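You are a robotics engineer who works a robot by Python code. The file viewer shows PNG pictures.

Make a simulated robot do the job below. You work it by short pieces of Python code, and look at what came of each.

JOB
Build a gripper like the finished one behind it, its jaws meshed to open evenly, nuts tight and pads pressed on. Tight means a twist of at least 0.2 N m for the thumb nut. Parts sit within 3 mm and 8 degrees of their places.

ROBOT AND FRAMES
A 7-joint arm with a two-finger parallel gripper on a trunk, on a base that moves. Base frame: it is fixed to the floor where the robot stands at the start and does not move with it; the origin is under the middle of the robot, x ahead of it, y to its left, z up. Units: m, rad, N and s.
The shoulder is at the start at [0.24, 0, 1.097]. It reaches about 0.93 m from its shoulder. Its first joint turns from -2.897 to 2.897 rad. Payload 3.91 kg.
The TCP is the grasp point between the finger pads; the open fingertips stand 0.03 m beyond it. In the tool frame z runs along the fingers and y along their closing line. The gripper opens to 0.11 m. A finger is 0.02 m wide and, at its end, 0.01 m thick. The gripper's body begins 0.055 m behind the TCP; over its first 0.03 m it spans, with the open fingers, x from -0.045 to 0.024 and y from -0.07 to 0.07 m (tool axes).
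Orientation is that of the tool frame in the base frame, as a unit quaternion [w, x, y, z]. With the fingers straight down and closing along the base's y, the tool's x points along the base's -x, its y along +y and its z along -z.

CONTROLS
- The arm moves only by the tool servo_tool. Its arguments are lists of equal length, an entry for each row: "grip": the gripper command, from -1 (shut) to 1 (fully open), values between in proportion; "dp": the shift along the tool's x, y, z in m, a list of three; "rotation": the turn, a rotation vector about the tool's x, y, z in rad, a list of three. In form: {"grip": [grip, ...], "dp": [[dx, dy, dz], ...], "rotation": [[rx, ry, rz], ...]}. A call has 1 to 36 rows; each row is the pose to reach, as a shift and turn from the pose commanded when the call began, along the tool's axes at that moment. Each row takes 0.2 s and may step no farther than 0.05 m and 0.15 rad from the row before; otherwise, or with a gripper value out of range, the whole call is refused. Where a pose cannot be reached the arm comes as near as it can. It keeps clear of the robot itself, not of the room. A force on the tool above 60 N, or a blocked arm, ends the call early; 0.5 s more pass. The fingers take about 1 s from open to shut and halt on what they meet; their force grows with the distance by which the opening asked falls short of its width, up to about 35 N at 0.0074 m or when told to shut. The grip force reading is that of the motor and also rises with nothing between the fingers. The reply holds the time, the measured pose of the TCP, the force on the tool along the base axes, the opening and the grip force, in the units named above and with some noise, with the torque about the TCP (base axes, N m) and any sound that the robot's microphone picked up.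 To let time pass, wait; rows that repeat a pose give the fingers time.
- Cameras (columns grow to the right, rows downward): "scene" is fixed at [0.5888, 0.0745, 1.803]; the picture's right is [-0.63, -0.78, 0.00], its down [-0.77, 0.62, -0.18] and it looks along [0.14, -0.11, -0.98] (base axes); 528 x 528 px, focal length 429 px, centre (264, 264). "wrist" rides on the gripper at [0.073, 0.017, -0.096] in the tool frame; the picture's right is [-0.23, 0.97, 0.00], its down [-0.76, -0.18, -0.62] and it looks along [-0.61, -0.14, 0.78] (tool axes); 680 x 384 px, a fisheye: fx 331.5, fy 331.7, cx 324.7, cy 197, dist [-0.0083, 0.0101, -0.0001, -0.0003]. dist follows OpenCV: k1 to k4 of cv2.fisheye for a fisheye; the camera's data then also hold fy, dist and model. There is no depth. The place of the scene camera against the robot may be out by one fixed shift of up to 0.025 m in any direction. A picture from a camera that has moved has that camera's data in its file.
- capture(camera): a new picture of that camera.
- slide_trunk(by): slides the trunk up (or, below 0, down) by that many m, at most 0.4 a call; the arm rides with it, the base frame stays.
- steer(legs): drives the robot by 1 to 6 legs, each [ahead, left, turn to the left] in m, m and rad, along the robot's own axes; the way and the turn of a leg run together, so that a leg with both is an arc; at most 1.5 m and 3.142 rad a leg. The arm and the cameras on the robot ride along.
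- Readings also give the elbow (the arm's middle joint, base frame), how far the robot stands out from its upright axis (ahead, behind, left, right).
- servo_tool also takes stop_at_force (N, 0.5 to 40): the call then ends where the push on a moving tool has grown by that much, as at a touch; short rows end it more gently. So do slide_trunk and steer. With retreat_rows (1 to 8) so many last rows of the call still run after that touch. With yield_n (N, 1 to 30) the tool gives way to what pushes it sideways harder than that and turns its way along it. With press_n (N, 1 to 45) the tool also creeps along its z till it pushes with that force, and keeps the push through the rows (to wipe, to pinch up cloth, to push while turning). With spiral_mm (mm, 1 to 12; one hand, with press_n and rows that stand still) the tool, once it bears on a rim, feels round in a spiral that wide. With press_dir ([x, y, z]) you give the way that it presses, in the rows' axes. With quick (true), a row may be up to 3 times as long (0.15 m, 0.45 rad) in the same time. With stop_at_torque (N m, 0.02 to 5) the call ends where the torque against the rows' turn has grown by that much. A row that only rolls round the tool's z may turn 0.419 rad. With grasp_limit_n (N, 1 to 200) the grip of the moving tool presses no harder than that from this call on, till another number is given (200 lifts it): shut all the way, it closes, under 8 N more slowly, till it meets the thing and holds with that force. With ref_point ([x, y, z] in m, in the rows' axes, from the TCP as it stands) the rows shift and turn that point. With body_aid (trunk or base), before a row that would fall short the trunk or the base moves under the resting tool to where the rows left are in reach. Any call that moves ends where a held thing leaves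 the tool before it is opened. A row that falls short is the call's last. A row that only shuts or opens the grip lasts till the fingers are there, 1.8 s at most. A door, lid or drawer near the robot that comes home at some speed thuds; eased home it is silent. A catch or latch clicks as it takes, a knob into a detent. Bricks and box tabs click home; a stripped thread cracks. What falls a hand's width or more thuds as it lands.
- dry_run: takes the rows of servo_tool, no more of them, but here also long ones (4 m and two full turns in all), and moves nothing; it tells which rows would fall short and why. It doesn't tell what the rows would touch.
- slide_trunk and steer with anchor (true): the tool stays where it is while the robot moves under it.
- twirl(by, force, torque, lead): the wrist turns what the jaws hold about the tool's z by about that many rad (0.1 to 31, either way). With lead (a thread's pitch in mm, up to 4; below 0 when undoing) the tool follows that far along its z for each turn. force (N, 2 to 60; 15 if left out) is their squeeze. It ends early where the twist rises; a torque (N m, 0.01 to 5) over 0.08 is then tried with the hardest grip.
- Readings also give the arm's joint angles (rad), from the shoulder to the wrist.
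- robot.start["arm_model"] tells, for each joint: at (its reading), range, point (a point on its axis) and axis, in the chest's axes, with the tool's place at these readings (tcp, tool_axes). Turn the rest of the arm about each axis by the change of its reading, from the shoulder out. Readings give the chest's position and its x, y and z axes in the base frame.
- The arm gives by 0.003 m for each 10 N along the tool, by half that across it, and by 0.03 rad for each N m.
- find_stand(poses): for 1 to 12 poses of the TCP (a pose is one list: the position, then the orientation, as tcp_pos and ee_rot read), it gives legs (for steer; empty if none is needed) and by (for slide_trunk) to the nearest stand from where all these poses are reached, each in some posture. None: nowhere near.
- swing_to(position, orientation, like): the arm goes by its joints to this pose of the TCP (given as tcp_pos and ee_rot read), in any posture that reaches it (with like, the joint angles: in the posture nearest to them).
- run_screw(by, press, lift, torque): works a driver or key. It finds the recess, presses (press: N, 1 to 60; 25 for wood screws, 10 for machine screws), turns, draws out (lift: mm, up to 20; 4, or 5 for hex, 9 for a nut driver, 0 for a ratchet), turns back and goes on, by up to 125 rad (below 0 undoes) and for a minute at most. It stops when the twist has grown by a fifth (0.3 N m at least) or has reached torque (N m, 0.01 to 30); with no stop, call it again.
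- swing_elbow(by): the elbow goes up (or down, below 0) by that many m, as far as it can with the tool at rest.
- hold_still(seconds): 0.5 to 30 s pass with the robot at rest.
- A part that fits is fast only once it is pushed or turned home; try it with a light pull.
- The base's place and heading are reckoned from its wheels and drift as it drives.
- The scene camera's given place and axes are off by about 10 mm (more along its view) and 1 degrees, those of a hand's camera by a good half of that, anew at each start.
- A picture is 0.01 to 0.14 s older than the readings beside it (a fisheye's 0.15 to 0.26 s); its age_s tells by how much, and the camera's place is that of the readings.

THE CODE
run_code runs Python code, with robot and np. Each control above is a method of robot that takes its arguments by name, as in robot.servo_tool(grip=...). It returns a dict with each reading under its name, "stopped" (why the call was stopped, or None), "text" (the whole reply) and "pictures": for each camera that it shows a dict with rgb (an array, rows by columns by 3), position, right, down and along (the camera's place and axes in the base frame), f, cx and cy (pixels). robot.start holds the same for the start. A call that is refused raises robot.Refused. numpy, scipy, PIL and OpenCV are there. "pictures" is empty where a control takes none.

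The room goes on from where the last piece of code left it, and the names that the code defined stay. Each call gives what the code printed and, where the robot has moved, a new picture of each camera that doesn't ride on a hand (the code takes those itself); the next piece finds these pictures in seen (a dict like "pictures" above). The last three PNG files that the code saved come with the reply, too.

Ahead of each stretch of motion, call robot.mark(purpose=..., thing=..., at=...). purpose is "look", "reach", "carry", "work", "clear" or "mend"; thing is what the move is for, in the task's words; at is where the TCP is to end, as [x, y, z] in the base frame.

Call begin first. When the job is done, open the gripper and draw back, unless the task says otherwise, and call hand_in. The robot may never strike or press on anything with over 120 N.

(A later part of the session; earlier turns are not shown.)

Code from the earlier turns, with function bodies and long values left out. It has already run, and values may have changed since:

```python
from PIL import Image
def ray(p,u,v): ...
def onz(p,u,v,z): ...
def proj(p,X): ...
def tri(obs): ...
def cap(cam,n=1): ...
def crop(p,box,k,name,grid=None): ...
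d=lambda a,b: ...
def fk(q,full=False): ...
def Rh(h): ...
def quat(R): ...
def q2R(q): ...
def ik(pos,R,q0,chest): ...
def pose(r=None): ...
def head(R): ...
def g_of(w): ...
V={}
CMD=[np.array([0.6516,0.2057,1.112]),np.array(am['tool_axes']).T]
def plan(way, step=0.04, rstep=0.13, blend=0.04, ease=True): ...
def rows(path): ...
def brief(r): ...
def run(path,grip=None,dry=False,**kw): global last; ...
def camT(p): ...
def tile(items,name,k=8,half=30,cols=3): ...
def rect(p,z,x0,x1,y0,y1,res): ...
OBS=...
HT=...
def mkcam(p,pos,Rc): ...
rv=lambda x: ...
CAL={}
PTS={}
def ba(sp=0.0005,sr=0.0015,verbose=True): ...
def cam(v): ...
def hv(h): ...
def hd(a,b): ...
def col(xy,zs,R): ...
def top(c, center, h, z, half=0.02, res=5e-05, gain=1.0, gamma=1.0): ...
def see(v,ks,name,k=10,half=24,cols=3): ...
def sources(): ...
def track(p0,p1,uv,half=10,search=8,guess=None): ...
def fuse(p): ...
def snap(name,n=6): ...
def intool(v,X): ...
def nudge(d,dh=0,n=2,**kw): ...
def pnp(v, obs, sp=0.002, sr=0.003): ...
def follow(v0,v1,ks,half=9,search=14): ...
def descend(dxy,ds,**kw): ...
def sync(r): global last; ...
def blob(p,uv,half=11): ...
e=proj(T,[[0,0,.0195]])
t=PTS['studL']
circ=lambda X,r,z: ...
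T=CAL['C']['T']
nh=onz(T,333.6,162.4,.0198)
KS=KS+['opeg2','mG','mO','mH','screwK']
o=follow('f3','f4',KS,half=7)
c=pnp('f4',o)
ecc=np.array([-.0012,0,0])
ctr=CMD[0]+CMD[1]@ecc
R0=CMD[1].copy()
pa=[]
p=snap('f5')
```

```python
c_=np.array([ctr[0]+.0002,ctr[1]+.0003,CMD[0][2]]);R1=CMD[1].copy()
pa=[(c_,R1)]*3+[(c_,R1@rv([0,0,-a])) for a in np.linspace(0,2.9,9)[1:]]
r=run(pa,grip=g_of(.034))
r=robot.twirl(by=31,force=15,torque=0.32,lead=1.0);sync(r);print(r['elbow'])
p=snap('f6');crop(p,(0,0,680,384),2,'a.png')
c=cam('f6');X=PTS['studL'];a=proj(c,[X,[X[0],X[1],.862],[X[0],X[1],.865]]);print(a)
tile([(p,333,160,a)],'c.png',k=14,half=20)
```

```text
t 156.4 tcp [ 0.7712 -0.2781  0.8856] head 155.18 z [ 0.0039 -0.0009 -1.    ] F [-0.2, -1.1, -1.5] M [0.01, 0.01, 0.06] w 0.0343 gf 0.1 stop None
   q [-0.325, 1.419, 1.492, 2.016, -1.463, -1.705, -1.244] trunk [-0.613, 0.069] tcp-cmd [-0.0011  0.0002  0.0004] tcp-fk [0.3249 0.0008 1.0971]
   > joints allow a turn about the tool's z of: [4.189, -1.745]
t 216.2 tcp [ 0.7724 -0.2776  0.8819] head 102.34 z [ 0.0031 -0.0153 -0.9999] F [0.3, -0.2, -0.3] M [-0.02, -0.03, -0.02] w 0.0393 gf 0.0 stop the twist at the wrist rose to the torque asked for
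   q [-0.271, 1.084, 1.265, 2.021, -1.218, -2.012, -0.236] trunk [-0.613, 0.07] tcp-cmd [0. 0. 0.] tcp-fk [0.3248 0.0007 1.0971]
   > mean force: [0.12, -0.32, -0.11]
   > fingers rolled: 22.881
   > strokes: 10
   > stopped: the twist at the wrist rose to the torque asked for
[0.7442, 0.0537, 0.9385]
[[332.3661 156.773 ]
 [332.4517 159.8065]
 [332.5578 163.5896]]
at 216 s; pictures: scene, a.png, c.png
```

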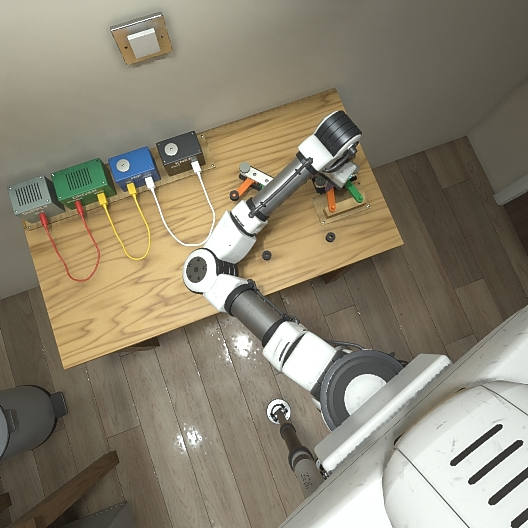

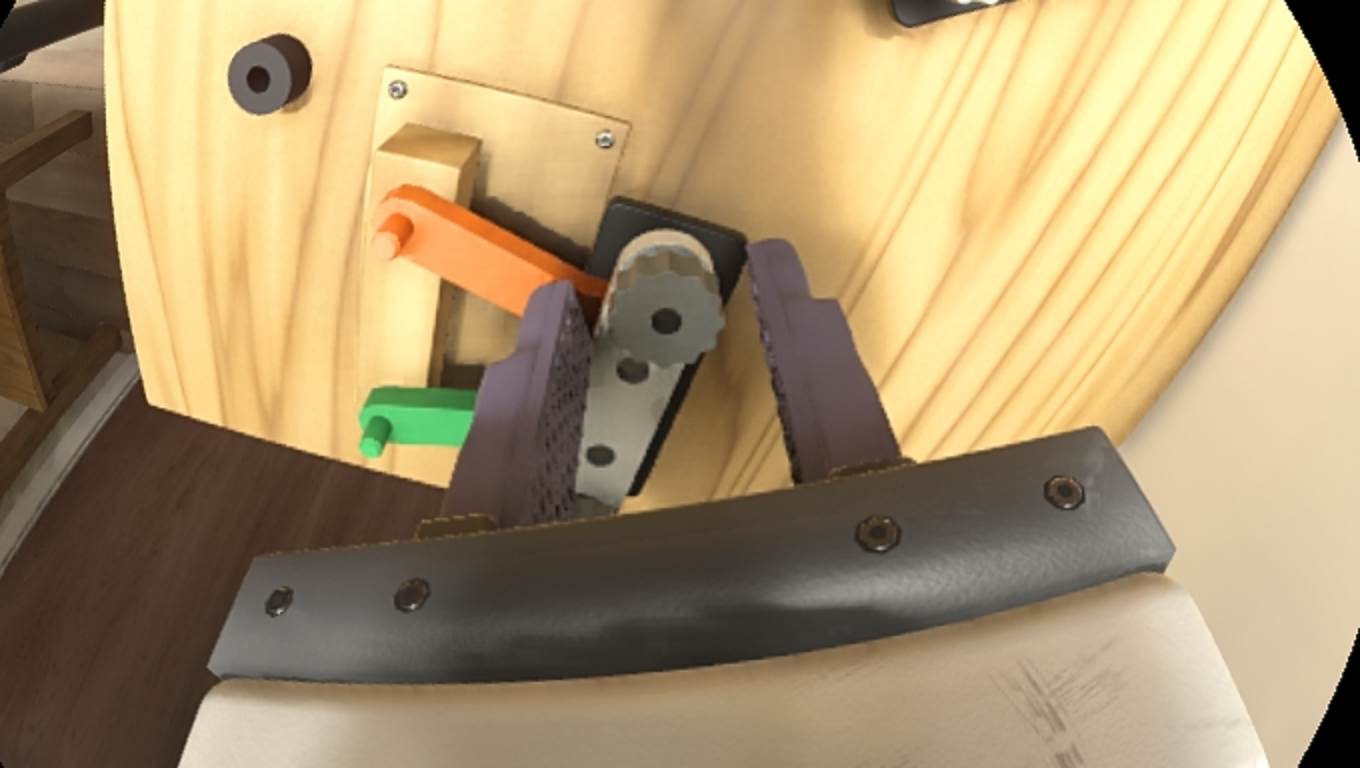

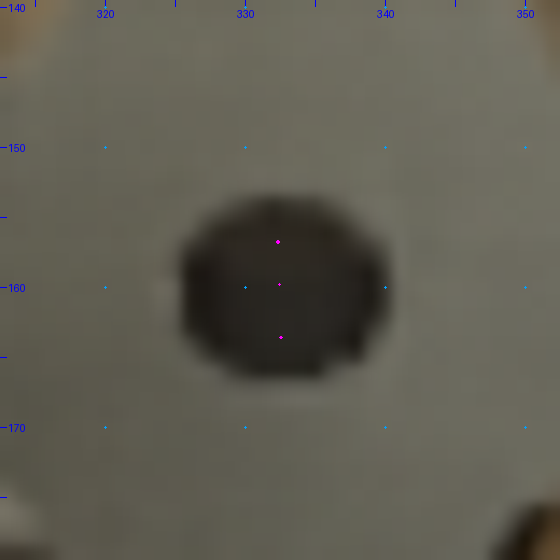

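```python
g=PTS['pad2'].copy();g[2]=.862
robot.mark(purpose='reach',thing='pad',at=[g[0],g[1],0.833])
pa=plan([((CMD[0][0],CMD[0][1],0.915),104),((g[0]+.012,g[1]-.006,0.905),160),(g,165)],step=.03)
pa=pa+pa[-1:]
r=run(pa,dry=True)
assert 'every row' in r['text']
r=run(pa,grip=g_of(.040));print(r['elbow'])
p=snap('p1');crop(p,(0,0,680,384),2,'a.png')
see('p1',['pad2'],'b.png',k=10,half=32)
c=cam('p1');b=blob(p,proj(c,PTS['pad2'])[0],13);print(b,onz(c,*b,.814),c['tcp'],CMD[0])
```

```text
14 rows every row is in reach
t 219.2 tcp [ 0.6588 -0.2229  0.8617] head 165.05 z [-0.0017  0.0022 -1.    ] F [0.2, -0.6, -0.1] M [0.0, 0.0, -0.04] w 0.0393 gf 0.0 stop None
   q [-0.449, 1.401, 1.606, 2.405, -1.431, -1.676, -1.693] trunk [-0.613, 0.07] tcp-cmd [-0.0005  0.0006 -0.0003] tcp-fk [0.3248 0.0002 1.0969]
   > joints allow a turn about the tool's z of: [4.712, -1.396]
[0.7603, 0.1218, 1.0338]
pad2 [332.266  130.2315]
[332.5112 126.0904] [ 0.6571 -0.2221  0.814 ] [ 0.6591 -0.2236  0.8623] [ 0.6593 -0.2235  0.862 ]
at 219 s; pictures: scene, a.png, b.png
```

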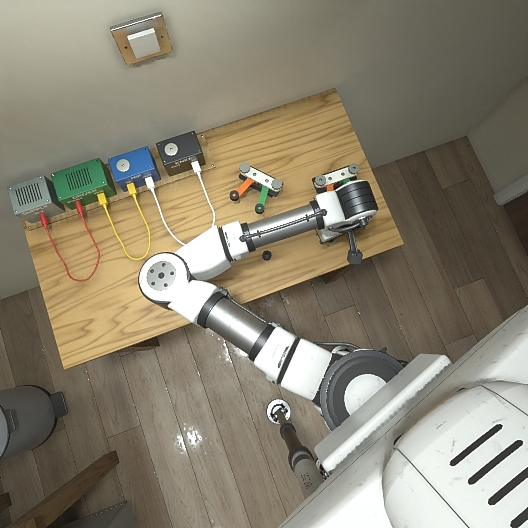

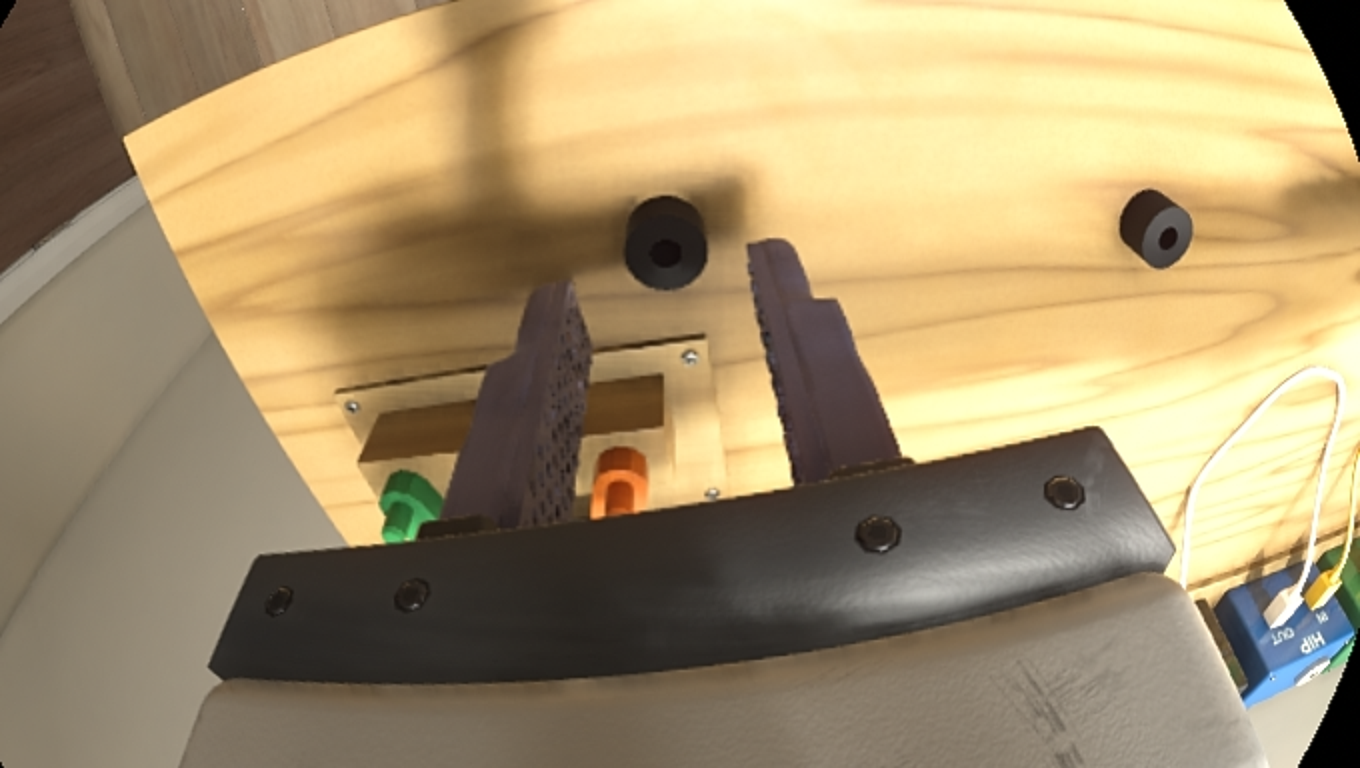

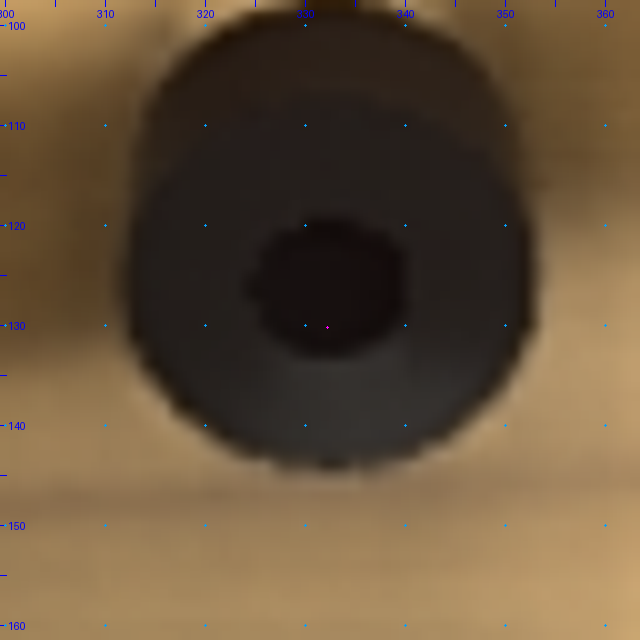

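```python
X=onz(c,*b,.814);g=X*.6+PTS['pad2']*.4
r=run(col(g,[.855,.845,.837,.8335,.833],165),grip=g_of(0.034),stop_at_force=5)
p=snap('p2');e=proj(T,[[0,0,.019]]);b=blob(p,e[0],14);print(b,onz(T,*b,.019))
assert not r['stopped'] and abs(onz(T,*b,.019)[0])<.003
r=run([(CMD[0].copy(),CMD[1].copy())],grip=-1)
p=snap('p3')
assert 0.016<r['gripper_width']<0.025
t=PTS['gpeg2']
robot.mark(purpose='carry',thing='pad',at=[t[0],t[1],0.872])
b=blob(p,e[0],14);ph=onz(T,*b,.019);print(b,ph);t=t-Rh(176)@ph
pa=plan([((g[0],g[1]-.003,0.895),166),((t[0],t[1]+.004,0.905),176),((t[0],t[1],0.888),176)],step=.03)
pa=pa[:-1]+col(t,[.889,.888],176)
r=run(pa)
p=snap('q1');crop(p,(0,0,680,384),2,'a.png');b=blob(p,e[0],14);print(b)
see('q1',['opeg2','bl2','bl3','screwK','screwJ','screwL','screwM','cFR'],'b.png',k=10,half=16,cols=4)
see('p3',['pad2','screwK','screwJ','cFR','pad1','bl2'],'c.png',k=10,half=16,cols=4)
```

```text
t 220.9 tcp [ 0.6586 -0.2227  0.8344] head 165.05 z [-0.0017  0.0022 -1.    ] F [-0.4, 0.0, 0.4] M [-0.01, -0.02, 0.02] w 0.0342 gf 0.1 stop None
   q [-0.452, 1.377, 1.691, 2.393, -1.353, -1.634, -1.686] trunk [-0.613, 0.07] tcp-cmd [ 0.0006 -0.      0.0014] tcp-fk [0.3261 0.0017 1.0985]
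   > joints allow a turn about the tool's z of: [4.712, -1.396]
[335.516  161.3627] [-0.0006  0.0011  0.019 ]
t 221.9 tcp [ 0.6586 -0.2228  0.8343] head 165.05 z [-0.0017  0.0022 -1.    ] F [0.9, -0.5, 0.0] M [0.06, -0.03, 0.01] w 0.0203 gf 35.4 stop None
   q [-0.452, 1.377, 1.691, 2.393, -1.353, -1.634, -1.686] trunk [-0.613, 0.07] tcp-cmd [ 0.0006 -0.0001  0.0013] tcp-fk [0.3261 0.0016 1.0984]
   > mean force: [0.14, -0.17, 0.24]
   > joints allow a turn about the tool's z of: [4.712, -1.396]
[333.6325 162.8428] [-0.0012  0.0002  0.019 ]
t 224.2 tcp [ 0.6836 -0.329   0.8888] head 175.76 z [-0.0001 -0.004  -1.    ] F [0.9, -0.7, 0.0] M [0.0, 0.03, 0.0] w 0.0203 gf 35.3 stop None
   q [-0.143, 1.44, 1.503, 2.105, -1.491, -1.691, -1.878] trunk [-0.613, 0.07] tcp-cmd [ 0.001  -0.      0.0008] tcp-fk [0.3257 0.0007 1.0964]
   > joints allow a turn about the tool's z of: [4.887, -1.047]
[333.4996 162.919 ]
opeg2 [468.6824 148.6566]
bl2 [482.3043 111.9722]
bl3 [306.0601 100.665 ]
screwK [292.4978  78.5812]
screwJ [481.9032  91.1835]
screwL [461.1109 171.1912]
screwM [294.9678 165.4846]
cFR [ 209.1254 -108.8481]
pad2 [333.4199 161.6989]
screwK [159.2688 236.2768]
screwJ [346.7232 215.9059]
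cFR [28.108  87.7854]
pad1 [612.4779 148.8961]
bl2 [331.1314 257.6125]
at 224 s; pictures: scene, a.png, b.png, c.png
```

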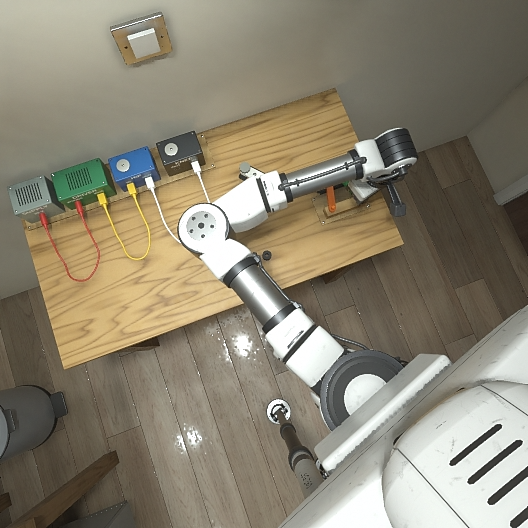

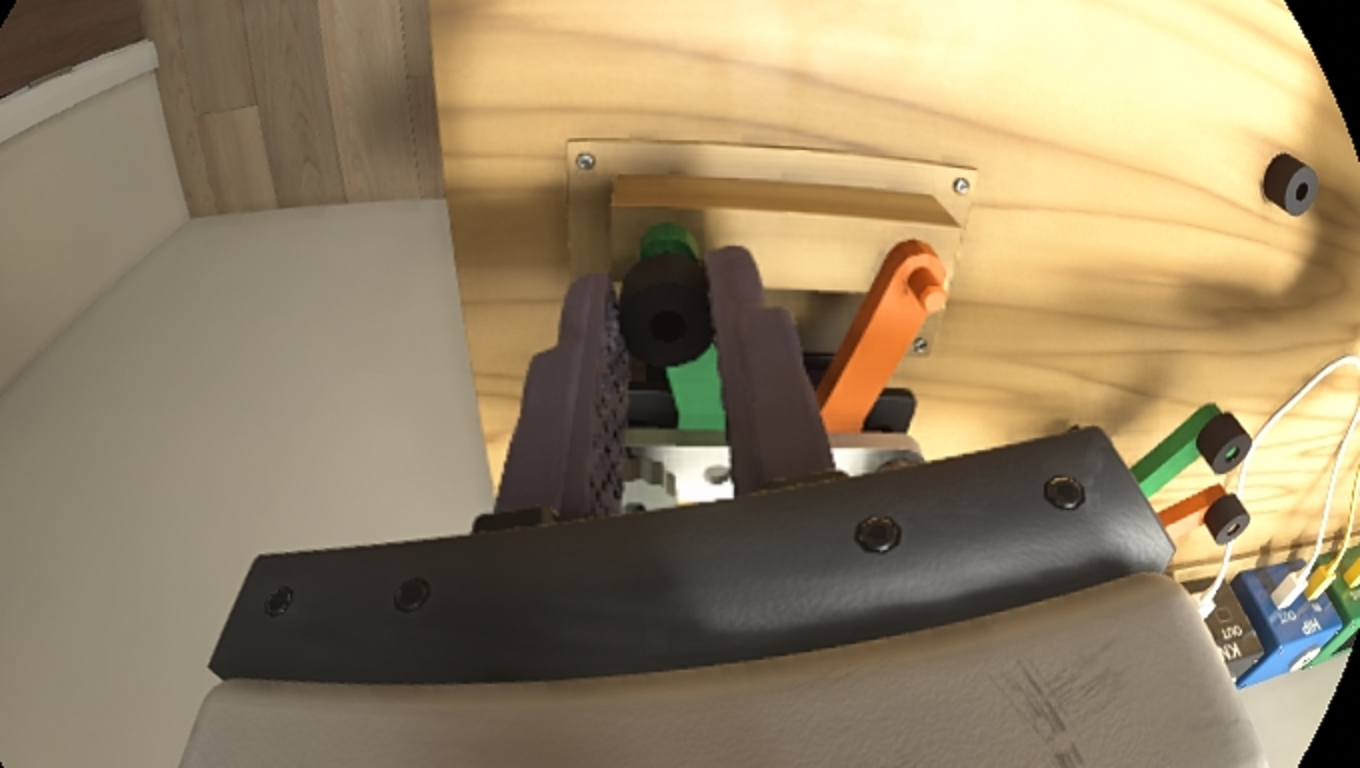

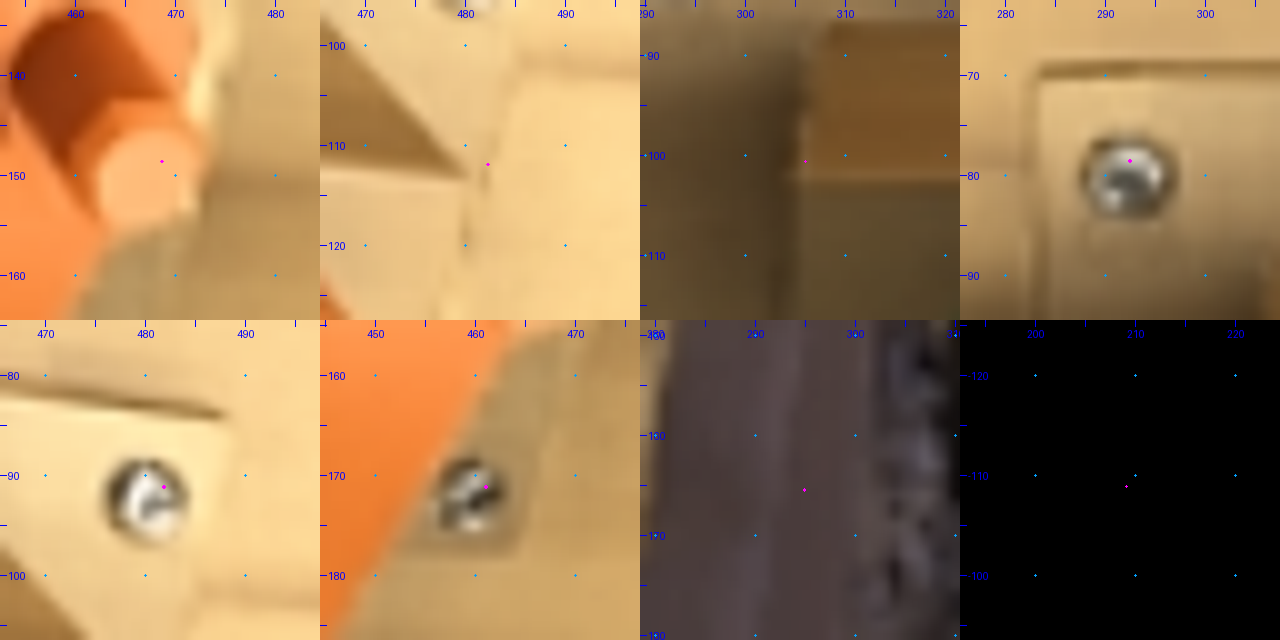

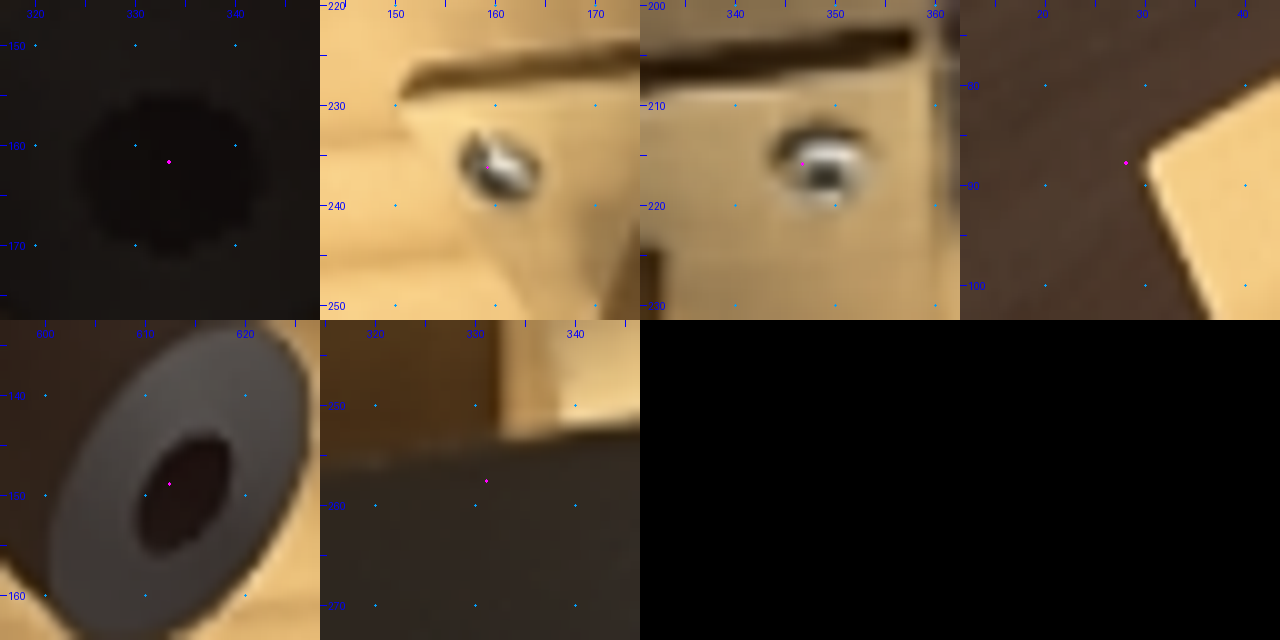

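```python
for k,a in dict(screwK=(160.4,236.5),screwJ=(348.8,216.8),cFR=(29.6,87.4),pad1=(613.8,149.9)).items(): OBS[k]['p3']=a
o=dict(opeg2=(467.2,150.3),bl2=(480.8,113.6),bl3=(305.7,102.5),screwK=(292.4,80.6),screwJ=(480.5,92.8),screwL=(460,172.2))
q1=V['q1'];o['pad1']=tuple(blob(q1,proj(cam('q1'),PTS['pad1'])[0],7));print(o['pad1'])
for k,a in o.items(): OBS[k]['q1']=a
HT['pad1']=HT['pad2']=(.014,.0005)
ba(sp=0.0012,sr=0.004,verbose=['opeg2','gpeg2','pad1'])
T=CAL['C']['T']
zp=cam('p3')['tcp'][2]-.814;ph=onz(T,333.5,162.9,zp);print(zp,ph)
c=cam('q1');off=intool('q1',PTS['gpeg2'])-ph;print('off',off,c['R'][:,2])
X=PTS['gpeg2'];Y=PTS['opeg2']
tile([(q1,333,130,proj(c,circ(X,.0075,.838))),(q1,459,138,proj(c,circ(Y,.0075,.838)))],'a.png',k=14,half=25)
```

```text
(np.float64(650.4506315156375), np.float64(95.41519647153167))
cost 75.73080064602325 dof 420
HE [ 0.003  -0.0021 -0.0079  0.0019 -0.0083 -0.0018] [0.0004 0.0002 0.0007 0.0015 0.0014 0.0014]
S [-0.0064 -0.0034 -0.0044 -0.0036  0.0232  0.0018]
zt 0.7999944624705585 0.00047766314244153776 fing [-0.0006  0.0008  0.0003]
d1 [-0.0005  0.0006  0.0015 -0.0008 -0.0016  0.0002]
d2 [ 0.0003  0.0012  0.0008 -0.0007 -0.0018  0.0006]
d4 [-0.0006 -0.0001 -0.0008  0.0002  0.0015 -0.0004]
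e1 [ 0.0002 -0.0007 -0.0003 -0.0015 -0.0002  0.0012]
e2 [-0.      0.      0.0008 -0.0012  0.0008  0.0003]
e3 [ 0.0001 -0.0001  0.     -0.0016  0.0012  0.0002]
f1 [ 0.0006  0.      0.0002  0.0015 -0.001  -0.001 ]
f2 [ 0.0004  0.0015  0.0001  0.0023 -0.0005 -0.001 ]
f3 [ 0.0005  0.0005  0.0003  0.0006 -0.0009 -0.001 ]
f4 [ 0.0004  0.0001  0.0003  0.0019 -0.0016 -0.0008]
g1 [ 0.0001 -0.0005 -0.0004 -0.0005  0.0003  0.    ]
j1 [-0.0006  0.0025  0.0005 -0.      0.001  -0.0103]
j2 [-0.0003 -0.0005 -0.0006 -0.0006 -0.0008 -0.0002]
j3 [-0.0004 -0.0009 -0.0003 -0.0018  0.0006  0.0007]
j4 [-0.0003 -0.0005 -0.0006 -0.001  -0.0001  0.0017]
j5 [-0.0004 -0.0001 -0.0008 -0.0007 -0.0002  0.0023]
j6 [ 0.0006 -0.0002 -0.0008  0.0002 -0.0023  0.0008]
k1 [ 0.0006 -0.0004 -0.0003  0.0012  0.0009  0.    ]
k2 [ 0.0004 -0.0004  0.0009  0.0003  0.0021 -0.0011]
k4 [ 0.      0.0005 -0.0001  0.0008  0.0013 -0.0004]
n1 [-0.0004 -0.0001 -0.0001  0.0001  0.0002  0.    ]
o1 [ 0.0001 -0.0005 -0.0006 -0.0011 -0.0008  0.0007]
o2 [ 0.0006 -0.0008 -0.0002  0.0027 -0.0004  0.0023]
o3 [ 0.0004 -0.0001 -0.0008  0.      0.0003 -0.0005]
p3 [-0.0005 -0.0008 -0.0002  0.0007  0.0019 -0.0007]
q1 [-0.0011  0.0006  0.0007 -0.0009  0.0007 -0.0002]
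w1 [-0.0004  0.0001  0.0014  0.0003 -0.0005 -0.0001]
pad1 [ 0.7204 -0.0774  0.8136] sd [0.0004 0.0006 0.0006] {'S': [0.0, -0.0], 'w1': [-0.1, 0.1], 'j1': [-0.0, 0.2], 'p3': [0.0, 0.1], 'q1': [-0.0, -0.1]}
opeg2 [ 0.7065 -0.263   0.8513] sd [0.0003 0.0003 0.0005] {'j6': [0.2, -0.1], 'k1': [-0.1, -0.1], 'k2': [-0.1, 0.1], 'd1': [0.0, -0.3], 'k4': [0.2, 0.1], 'd2': [-0.2, -0.3], 'f3': [-0.1, 0.2], 'f4': [-0.1, -0.2], 'q1': [-0.0, -0.0]}
gpeg2 [ 0.6838 -0.3289  0.8508] sd [0.0003 0.0003 0.0006] {'d1': [0.2, -0.1], 'k4': [-0.1, 0.1], 'd2': [-0.1, 0.2], 'e1': [0.0, 0.2], 'f1': [0.2, -0.1], 'f2': [-0.1, -0.1], 'f3': [-0.0, -0.1], 'f4': [-0.1, -0.1]}
0.01928095788116313 [-0.0014  0.0001  0.0193]
off [-0.0005  0.0004  0.0191] [-0.0006 -0.003  -1.    ]
at 224 s; pictures: a.png
```

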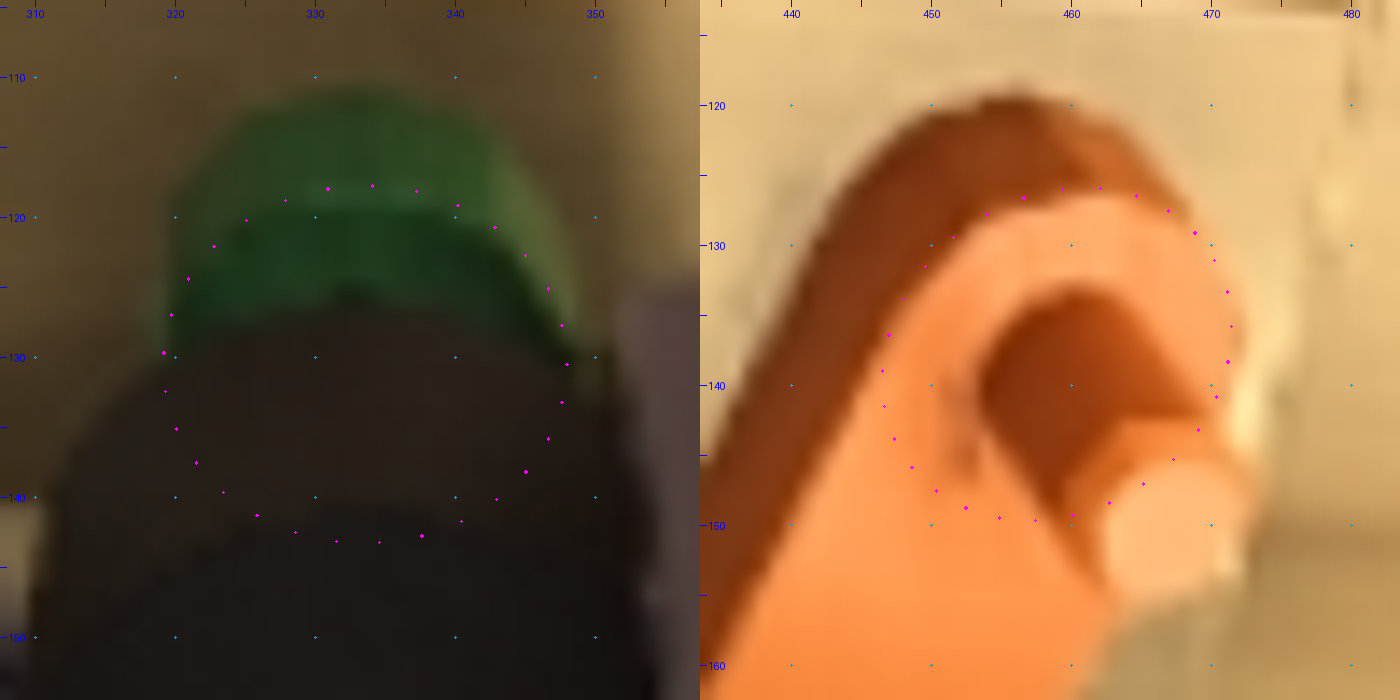

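```python
r=descend((-.0005,.0003),np.r_[.0015,.003,.003+np.arange(1,15)*.0012],stop_at_force=6)
p=snap('q2');KS=list(o)
def state(v0,v1,peg,hand):
    o=follow(v0,v1,[k for k in KS if v0 in OBS[k]],half=7)
    for k,a in o.items(): OBS[k][v1]=a
    c=pnp(v1,o);print('off',intool(v1,PTS[peg])-hand,c['R'][:,2],c['tcp'])
state('q1','q2','gpeg2',ph)
im=(255*(p['rgb'][95:205,280:390]/255.)**.6).astype(np.uint8);Image.fromarray(im).resize((880,880),Image.BICUBIC).save('a.png')
```

```text
t 227.9 tcp [ 0.6829 -0.3291  0.8738] head 176.33 z [ 0.0019 -0.0041 -1.    ] F [-0.9, -0.2, 1.4] M [0.0, -0.06, -0.02] w 0.0203 gf 34.9 stop stopped in row 16: the force on the tool changed by as much as was asked; the commanded pose now lies on the row's line, as far along as the tool got
   q [-0.148, 1.419, 1.541, 2.105, -1.454, -1.67, -1.881] trunk [-0.613, 0.069] tcp-cmd [0. 0. 0.] tcp-fk [0.3254 0.0001 1.0993]
   > joints allow a turn about the tool's z of: [4.887, -1.222]
   > heard: snap
   > stopped in row 16: the force on the tool changed by as much as was asked; the commanded pose now lies on the row's line, as far along as the tool got
opeg2 [477.2285 166.9421] 0.91
bl2 [491.4785 125.9558] 0.97
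bl3 [302.4076 113.2528] 0.95
screwK [288.5098  88.0175] 0.83
screwJ [490.4023 102.3772] 0.9
screwL [467.8328 188.999 ] 0.43
pad1 [663.6469 105.7957] 0.97
pnp [-0.0003  0.0004 -0.0006  0.0002  0.0006  0.    ] [-0.1  0.   0.   0.1  0.1 -0.  -0.1 -0.2  0.   0.1  0.  -0.2]
off [ 0.0005 -0.0001  0.0028] [ 0.0004 -0.0041 -1.    ] [ 0.6829 -0.3287  0.8729]
at 228 s; pictures: scene, a.png
```

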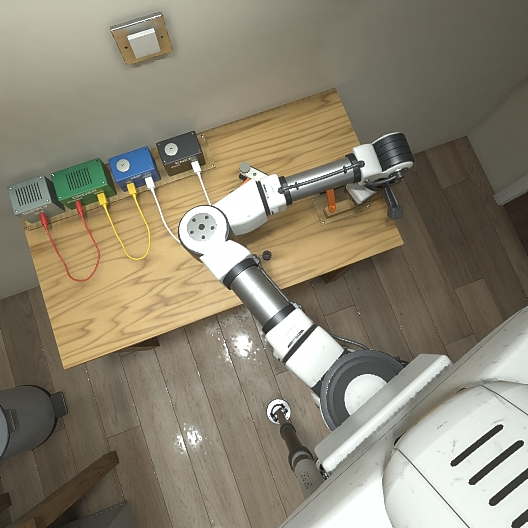

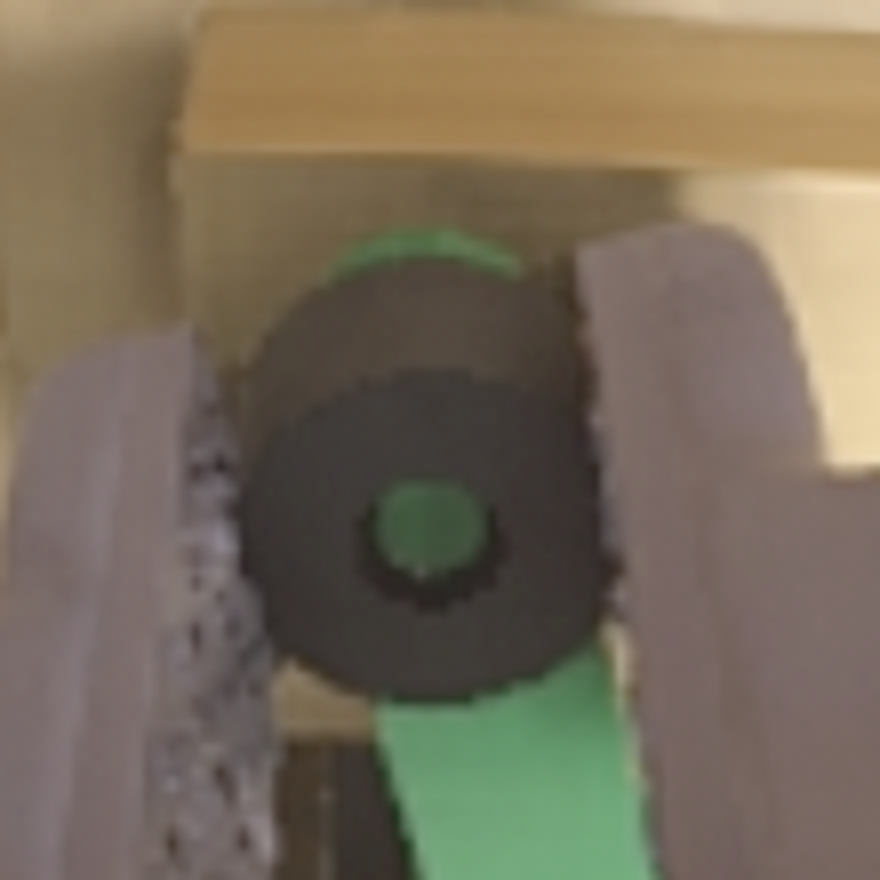

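```python
robot.mark(purpose='work',thing='pad',at=[CMD[0][0],CMD[0][1],0.872])
r=descend((0,0),np.arange(1,8)*.0012,stop_at_force=20)
p=snap('q3');state('q2','q3','gpeg2',ph)
r=descend((0,0),-np.arange(1,10)*.0005,stop_at_force=3.5) if r['contact_force'][2]<3 else None
if r:
    p2=snap('q4');state('q3','q4','gpeg2',ph)
    im=(255*(np.hstack([x['rgb'][95:205,280:390] for x in (p,p2)])/255.)**.6).astype(np.uint8);Image.fromarray(im).resize((1540,770),Image.BICUBIC).save('a.png')
```

```text
t 229.5 tcp [ 0.6825 -0.3295  0.8733] head 176.10 z [ 0.0039 -0.0041 -1.    ] F [-0.6, 1.4, 18.8] M [0.06, -0.08, 0.0] w 0.0203 gf 35.5 stop None
   q [-0.148, 1.415, 1.543, 2.103, -1.447, -1.669, -1.881] trunk [-0.613, 0.069] tcp-cmd [-0.0006 -0.0008  0.0079] tcp-fk [0.3241 0.0003 1.1005]
   > joints allow a turn about the tool's z of: [4.887, -1.222]
opeg2 [478.2136 168.317 ] 0.97
bl2 [492.9973 126.7321] 0.98
bl3 [303.6327 113.4922] 0.95
screwK [289.1756  87.9805] 0.87
screwJ [491.7067 102.8705] 0.9
pad1 [664.6677 107.0371] 0.98
pnp [ 0.      0.0004  0.0017  0.0007 -0.0008 -0.0022] [ 0.2 -0.2 -0.2  0.2 -0.1  0.1  0.1 -0.2  0.   0.3  0.1 -0.2]
off [0.0004 0.0004 0.0021] [ 0.0042 -0.0061 -1.    ] [ 0.6827 -0.3291  0.8722]
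at 230 s; pictures: scene
```

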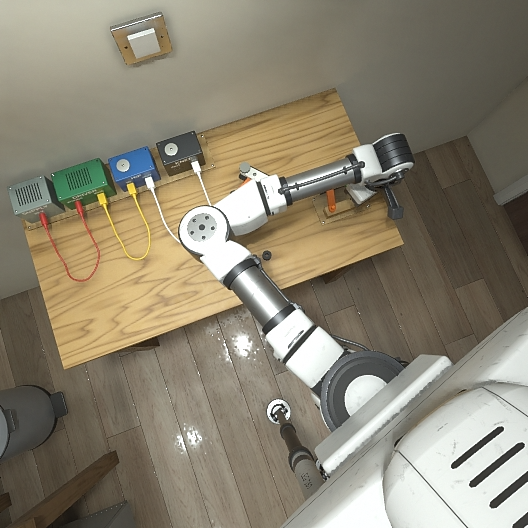

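```python
xy=CMD[0].copy();R_=CMD[1].copy()
r=run(col(xy,[.869,.872,.874,.875],R_))
if r['contact_force'][2]>-2.5:
    r=descend((0,0),-np.arange(1,9)*.0005,stop_at_force=3)
p2=snap('q4');state('q3','q4','gpeg2',ph)
im=(255*(np.hstack([x['rgb'][95:205,280:390] for x in (p,p2)])/255.)**.6).astype(np.uint8);Image.fromarray(im).resize((1540,770),Image.BICUBIC).save('a.png')
```

```text
t 230.5 tcp [ 0.6827 -0.3299  0.8737] head 176.22 z [-0.0041 -0.0039 -1.    ] F [0.4, -0.6, -1.4] M [0.0, 0.09, 0.01] w 0.0203 gf 34.9 stop None
   q [-0.148, 1.415, 1.538, 2.103, -1.456, -1.674, -1.88] trunk [-0.613, 0.069] tcp-cmd [-0.0004 -0.0012 -0.0013] tcp-fk [ 0.3252 -0.0008  1.0991]
   > joints allow a turn about the tool's z of: [4.887, -1.047]
t 232.1 tcp [ 0.6834 -0.3285  0.874 ] head 176.22 z [-0.0041 -0.0019 -1.    ] F [0.1, 0.4, -0.7] M [0.01, -0.02, 0.04] w 0.0203 gf 35.0 stop stopped in row 5: the force on the tool changed by as much as was asked; the commanded pose now lies on the row's line, as far along as the tool got
   q [-0.147, 1.415, 1.534, 2.1, -1.461, -1.677, -1.878] trunk [-0.613, 0.069] tcp-cmd [0. 0. 0.] tcp-fk [0.3256 0.0009 1.0981]
   > joints allow a turn about the tool's z of: [4.887, -1.047]
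   > stopped in row 5: the force on the tool changed by as much as was asked; the commanded pose now lies on the row's line, as far along as the tool got
opeg2 [476.0482 164.3546] 0.96
bl2 [491.02   124.1789] 0.98
bl3 [303.2307 111.3791] 0.97
screwK [289.1349  87.1056] 0.87
screwJ [489.4099 101.4101] 0.92
pad1 [662.2244 104.5528] 0.98
pnp [-0.0002 -0.0001  0.0007  0.0012  0.0013  0.0006] [ 0.3  0.1 -0.5  0.1 -0.   0.1  0.1 -0.3  0.1 -0.  -0.  -0.1]
off [0.0007 0.0001 0.0046] [-0.0066 -0.0029 -1.    ] [ 0.6833 -0.3289  0.8747]
at 232 s; pictures: scene, a.png
```

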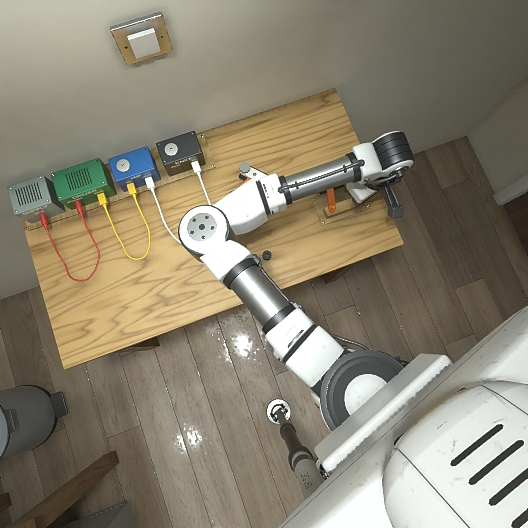

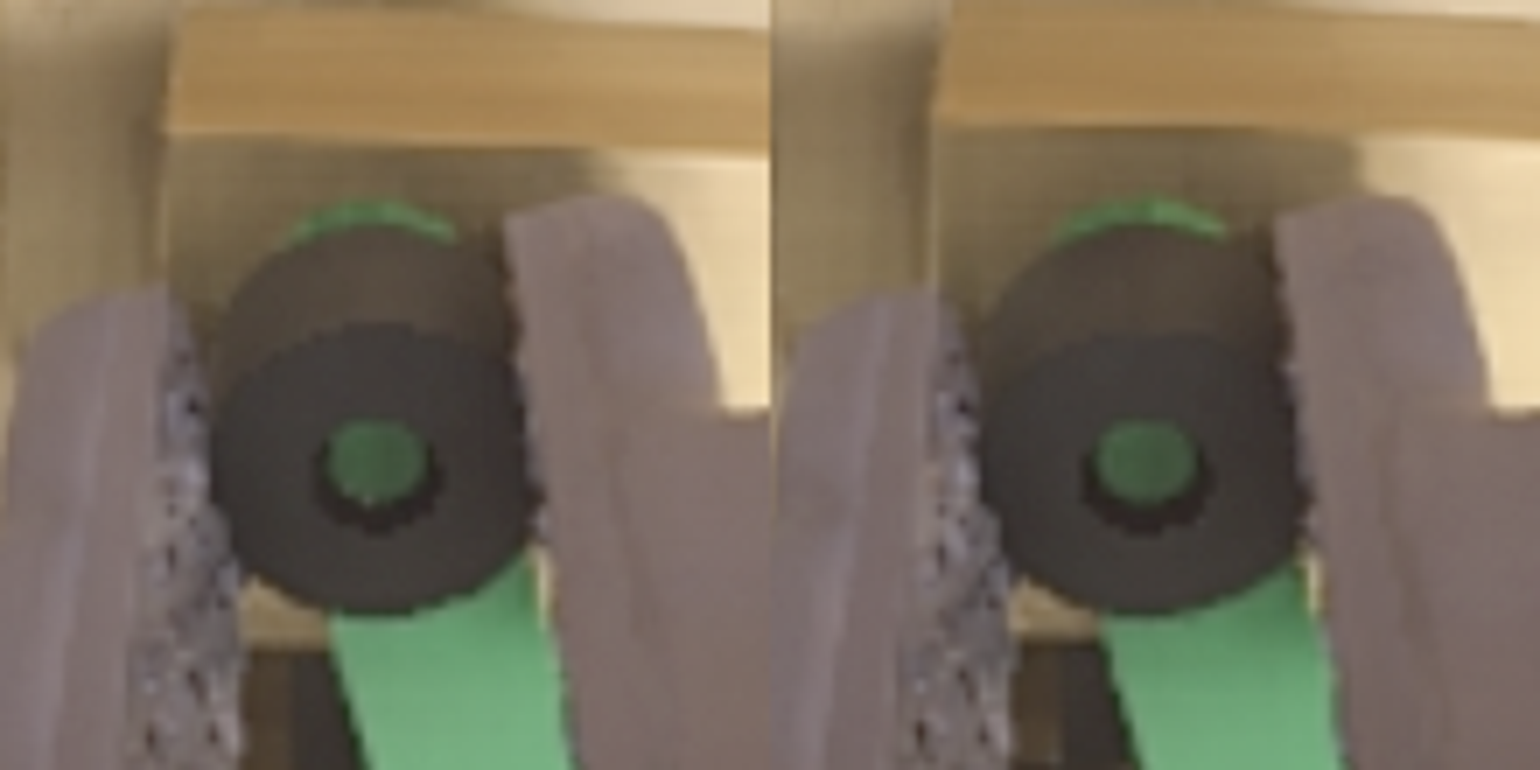

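```python
robot.mark(purpose='clear',thing='pad',at=[CMD[0][0],CMD[0][1],0.91])
r=run(col(CMD[0],[.8728,.8726,.8726],CMD[1].copy()),grip=[-1,g_of(.038),g_of(.038)])
p=snap('q5');im=(255*(p['rgb'][95:205,280:390]/255.)**.6).astype(np.uint8);Image.fromarray(im).resize((660,660),Image.BICUBIC).save('c.png')
assert r['gripper_width']>.03
g=PTS['pad1'].copy();g[2]=.86
robot.mark(purpose='reach',thing='pad',at=[g[0],g[1],0.833])
pa=plan([((CMD[0][0],CMD[0][1],0.915),176),((g[0]-.006,g[1]-.04,0.90),152),(g,150)],step=.035)
pa=pa+pa[-1:]
r=run(pa)
p=snap('r1');crop(p,(0,0,680,384),2,'a.png')
c=cam('r1');b=blob(p,proj(c,PTS['pad1'])[0],13);print(b,onz(c,*b,.814),c['tcp'],CMD[0])
```

```text
t 233.2 tcp [ 0.6828 -0.329   0.8733] head 176.10 z [-0.0021 -0.0039 -1.    ] F [-0.3, -0.1, -0.1] M [0.0, 0.01, -0.02] w 0.0382 gf 0.1 stop None
   q [-0.148, 1.415, 1.538, 2.103, -1.452, -1.674, -1.878] trunk [-0.613, 0.069] tcp-cmd [-0.0003 -0.0003  0.0007] tcp-fk [0.3245 0.0004 1.0987]
   > joints allow a turn about the tool's z of: [4.887, -1.222]
t 235.8 tcp [ 0.7197 -0.0778  0.8598] head 150.34 z [-0.0006 -0.0102 -0.9999] F [-0.5, -0.8, 0.5] M [-0.01, -0.02, -0.02] w 0.0382 gf 0.1 stop None
   q [-0.99, 1.433, 1.639, 2.461, -1.431, -1.625, -0.953] trunk [-0.613, 0.069] tcp-cmd [-0.0007 -0.0004 -0.0002] tcp-fk [0.324  0.0001 1.0983]
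   > joints allow a turn about the tool's z of: [3.84, -2.094]
[336.2246 127.333 ] [ 0.7196 -0.0745  0.814 ] [ 0.7201 -0.0774  0.8602] [ 0.7204 -0.0774  0.86  ]
at 236 s; pictures: scene, c.png, a.png
```

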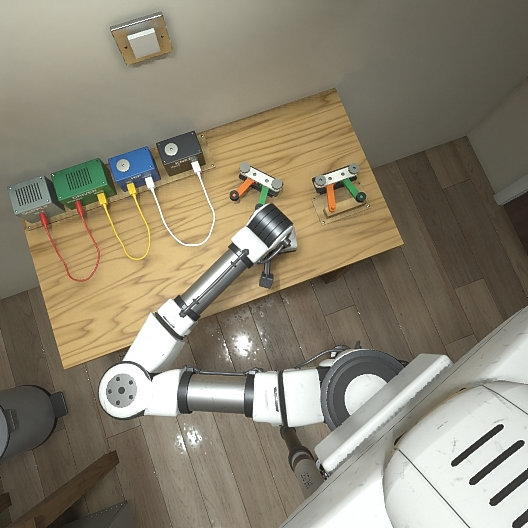

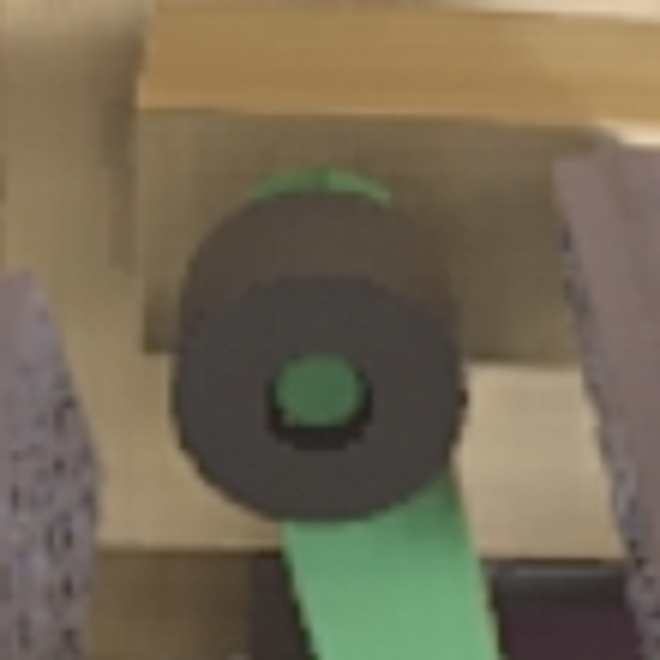

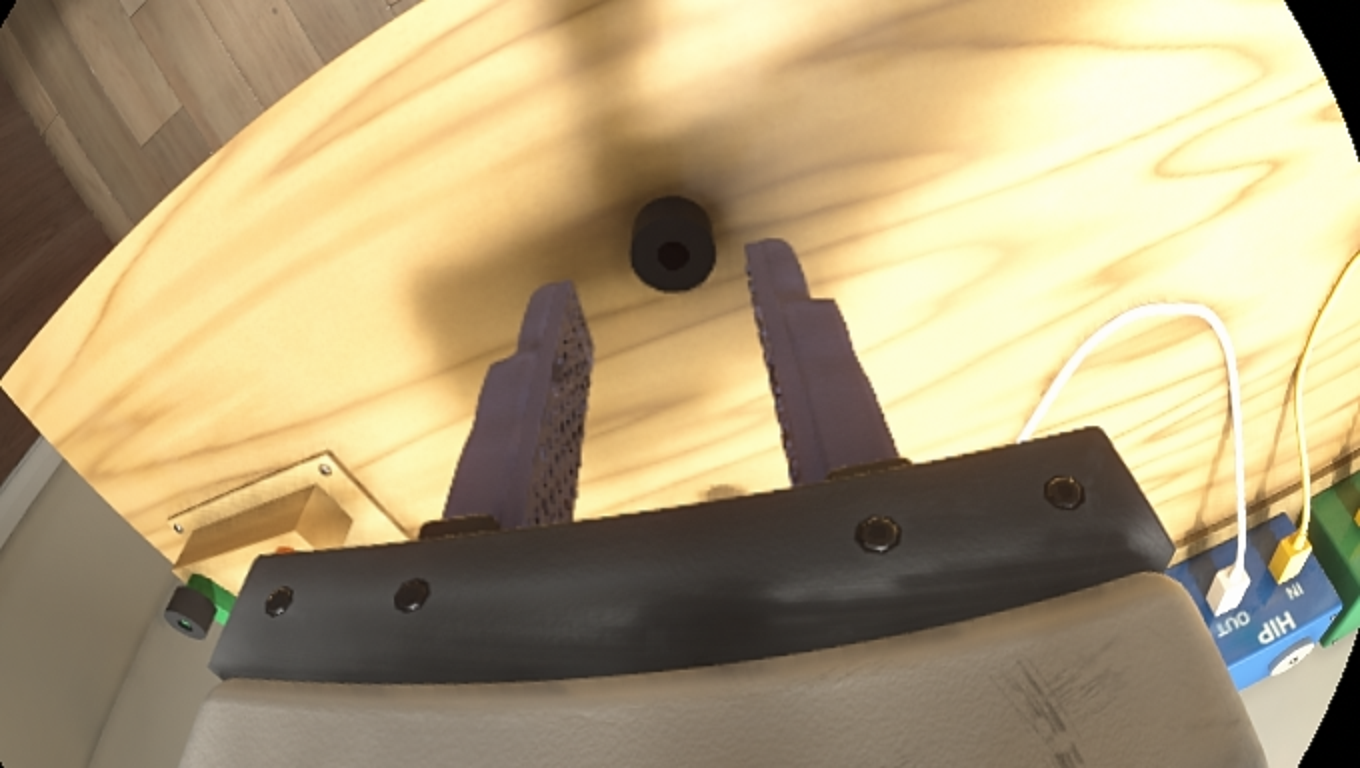

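```python
X=onz(c,*b,.814);g=X*.3+PTS['pad1']*.7
r=run(col(g,[.854,.845,.837,.8335,.833],150),grip=g_of(0.034),stop_at_force=5)
p=snap('r2');b=blob(p,e[0],14);print(b,onz(T,*b,.019))
assert not r['stopped'] and abs(onz(T,*b,.019)[0])<.003
r=run([(CMD[0].copy(),CMD[1].copy())],grip=-1)
p=snap('r3')
assert 0.016<r['gripper_width']<0.025
t=PTS['opeg2']
robot.mark(purpose='carry',thing='pad',at=[t[0],t[1],0.872])
zp=cam('r3')['tcp'][2]-.814;b=blob(p,e[0],14);ph=onz(T,*b,zp);print(b,ph);t=t-Rh(146)@ph
pa=plan([((g[0],g[1]-.01,0.88),150),((t[0],t[1]+.005,0.908),146),((t[0],t[1],0.888),146)],step=.035)
pa=pa[:-1]+col(t,[.889,.888],146)
r=run(pa)
p=snap('s1');crop(p,(0,0,680,384),2,'a.png');b=blob(p,e[0],14);ph=onz(T,*b,zp);print(b,ph)
PTS['padG']=np.array([.6838,-.3289,.8528])
see('s1',['padG','bl2','bl3','screwK','screwJ','screwL','screwM','cFR','mG','mO','pin','bl1'],'b.png',k=10,half=16,cols=4)
```

```text
t 237.4 tcp [ 0.7193 -0.076   0.8332] head 150.23 z [ 0.0058 -0.0015 -1.    ] F [0.9, -1.1, 0.6] M [0.0, -0.01, 0.04] w 0.0346 gf 0.0 stop None
   q [-0.995, 1.405, 1.726, 2.454, -1.342, -1.599, -0.948] trunk [-0.613, 0.069] tcp-cmd [-0.0008  0.0005  0.0002] tcp-fk [0.3252 0.001  1.0997]
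   > joints allow a turn about the tool's z of: [4.014, -2.094]
[333.1517 161.1269] [-0.0003  0.0001  0.019 ]
t 238.2 tcp [ 0.7205 -0.0777  0.8315] head 150.34 z [-0.0009  0.0044 -1.    ] F [0.1, 0.2, -0.6] M [0.03, -0.01, -0.03] w 0.0203 gf 35.0 stop None
   q [-0.986, 1.407, 1.723, 2.445, -1.349, -1.604, -0.949] trunk [-0.613, 0.069] tcp-cmd [ 0.0004 -0.0012 -0.0015] tcp-fk [ 0.3246 -0.0001  1.0977]
   > mean force: [0.04, 0.02, -0.16]
   > joints allow a turn about the tool's z of: [4.014, -2.094]
[332.9135 160.3444] [0.0005 0.0002 0.0183]
t 240.6 tcp [ 0.706  -0.265   0.8891] head 146.03 z [ 0.0019 -0.0006 -1.    ] F [0.7, 0.2, 0.4] M [0.01, 0.01, -0.02] w 0.0203 gf 35.0 stop None
   q [-0.349, 1.468, 1.529, 2.213, -1.508, -1.665, -1.265] trunk [-0.613, 0.069] tcp-cmd [-0.0008 -0.0015  0.0011] tcp-fk [ 0.3244 -0.0001  1.0974]
   > joints allow a turn about the tool's z of: [4.189, -1.745]
[332.7829 160.7357] [0.0003 0.0001 0.0183]
padG [222.4021 194.3593]
bl2 [347.5468  88.6797]
bl3 [202.4953 166.1158]
screwK [199.9963 147.3768]
screwJ [356.1462  61.3235]
screwL [397.0259 143.1081]
screwM [250.6792 207.9788]
cFR [67.1567 55.0511]
mG [617.5193 114.6511]
mO [654.8894 153.9351]
pin [311.9264 248.3453]
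bl1 [366.8118 123.6887]
at 241 s; pictures: scene, a.png, b.png
```

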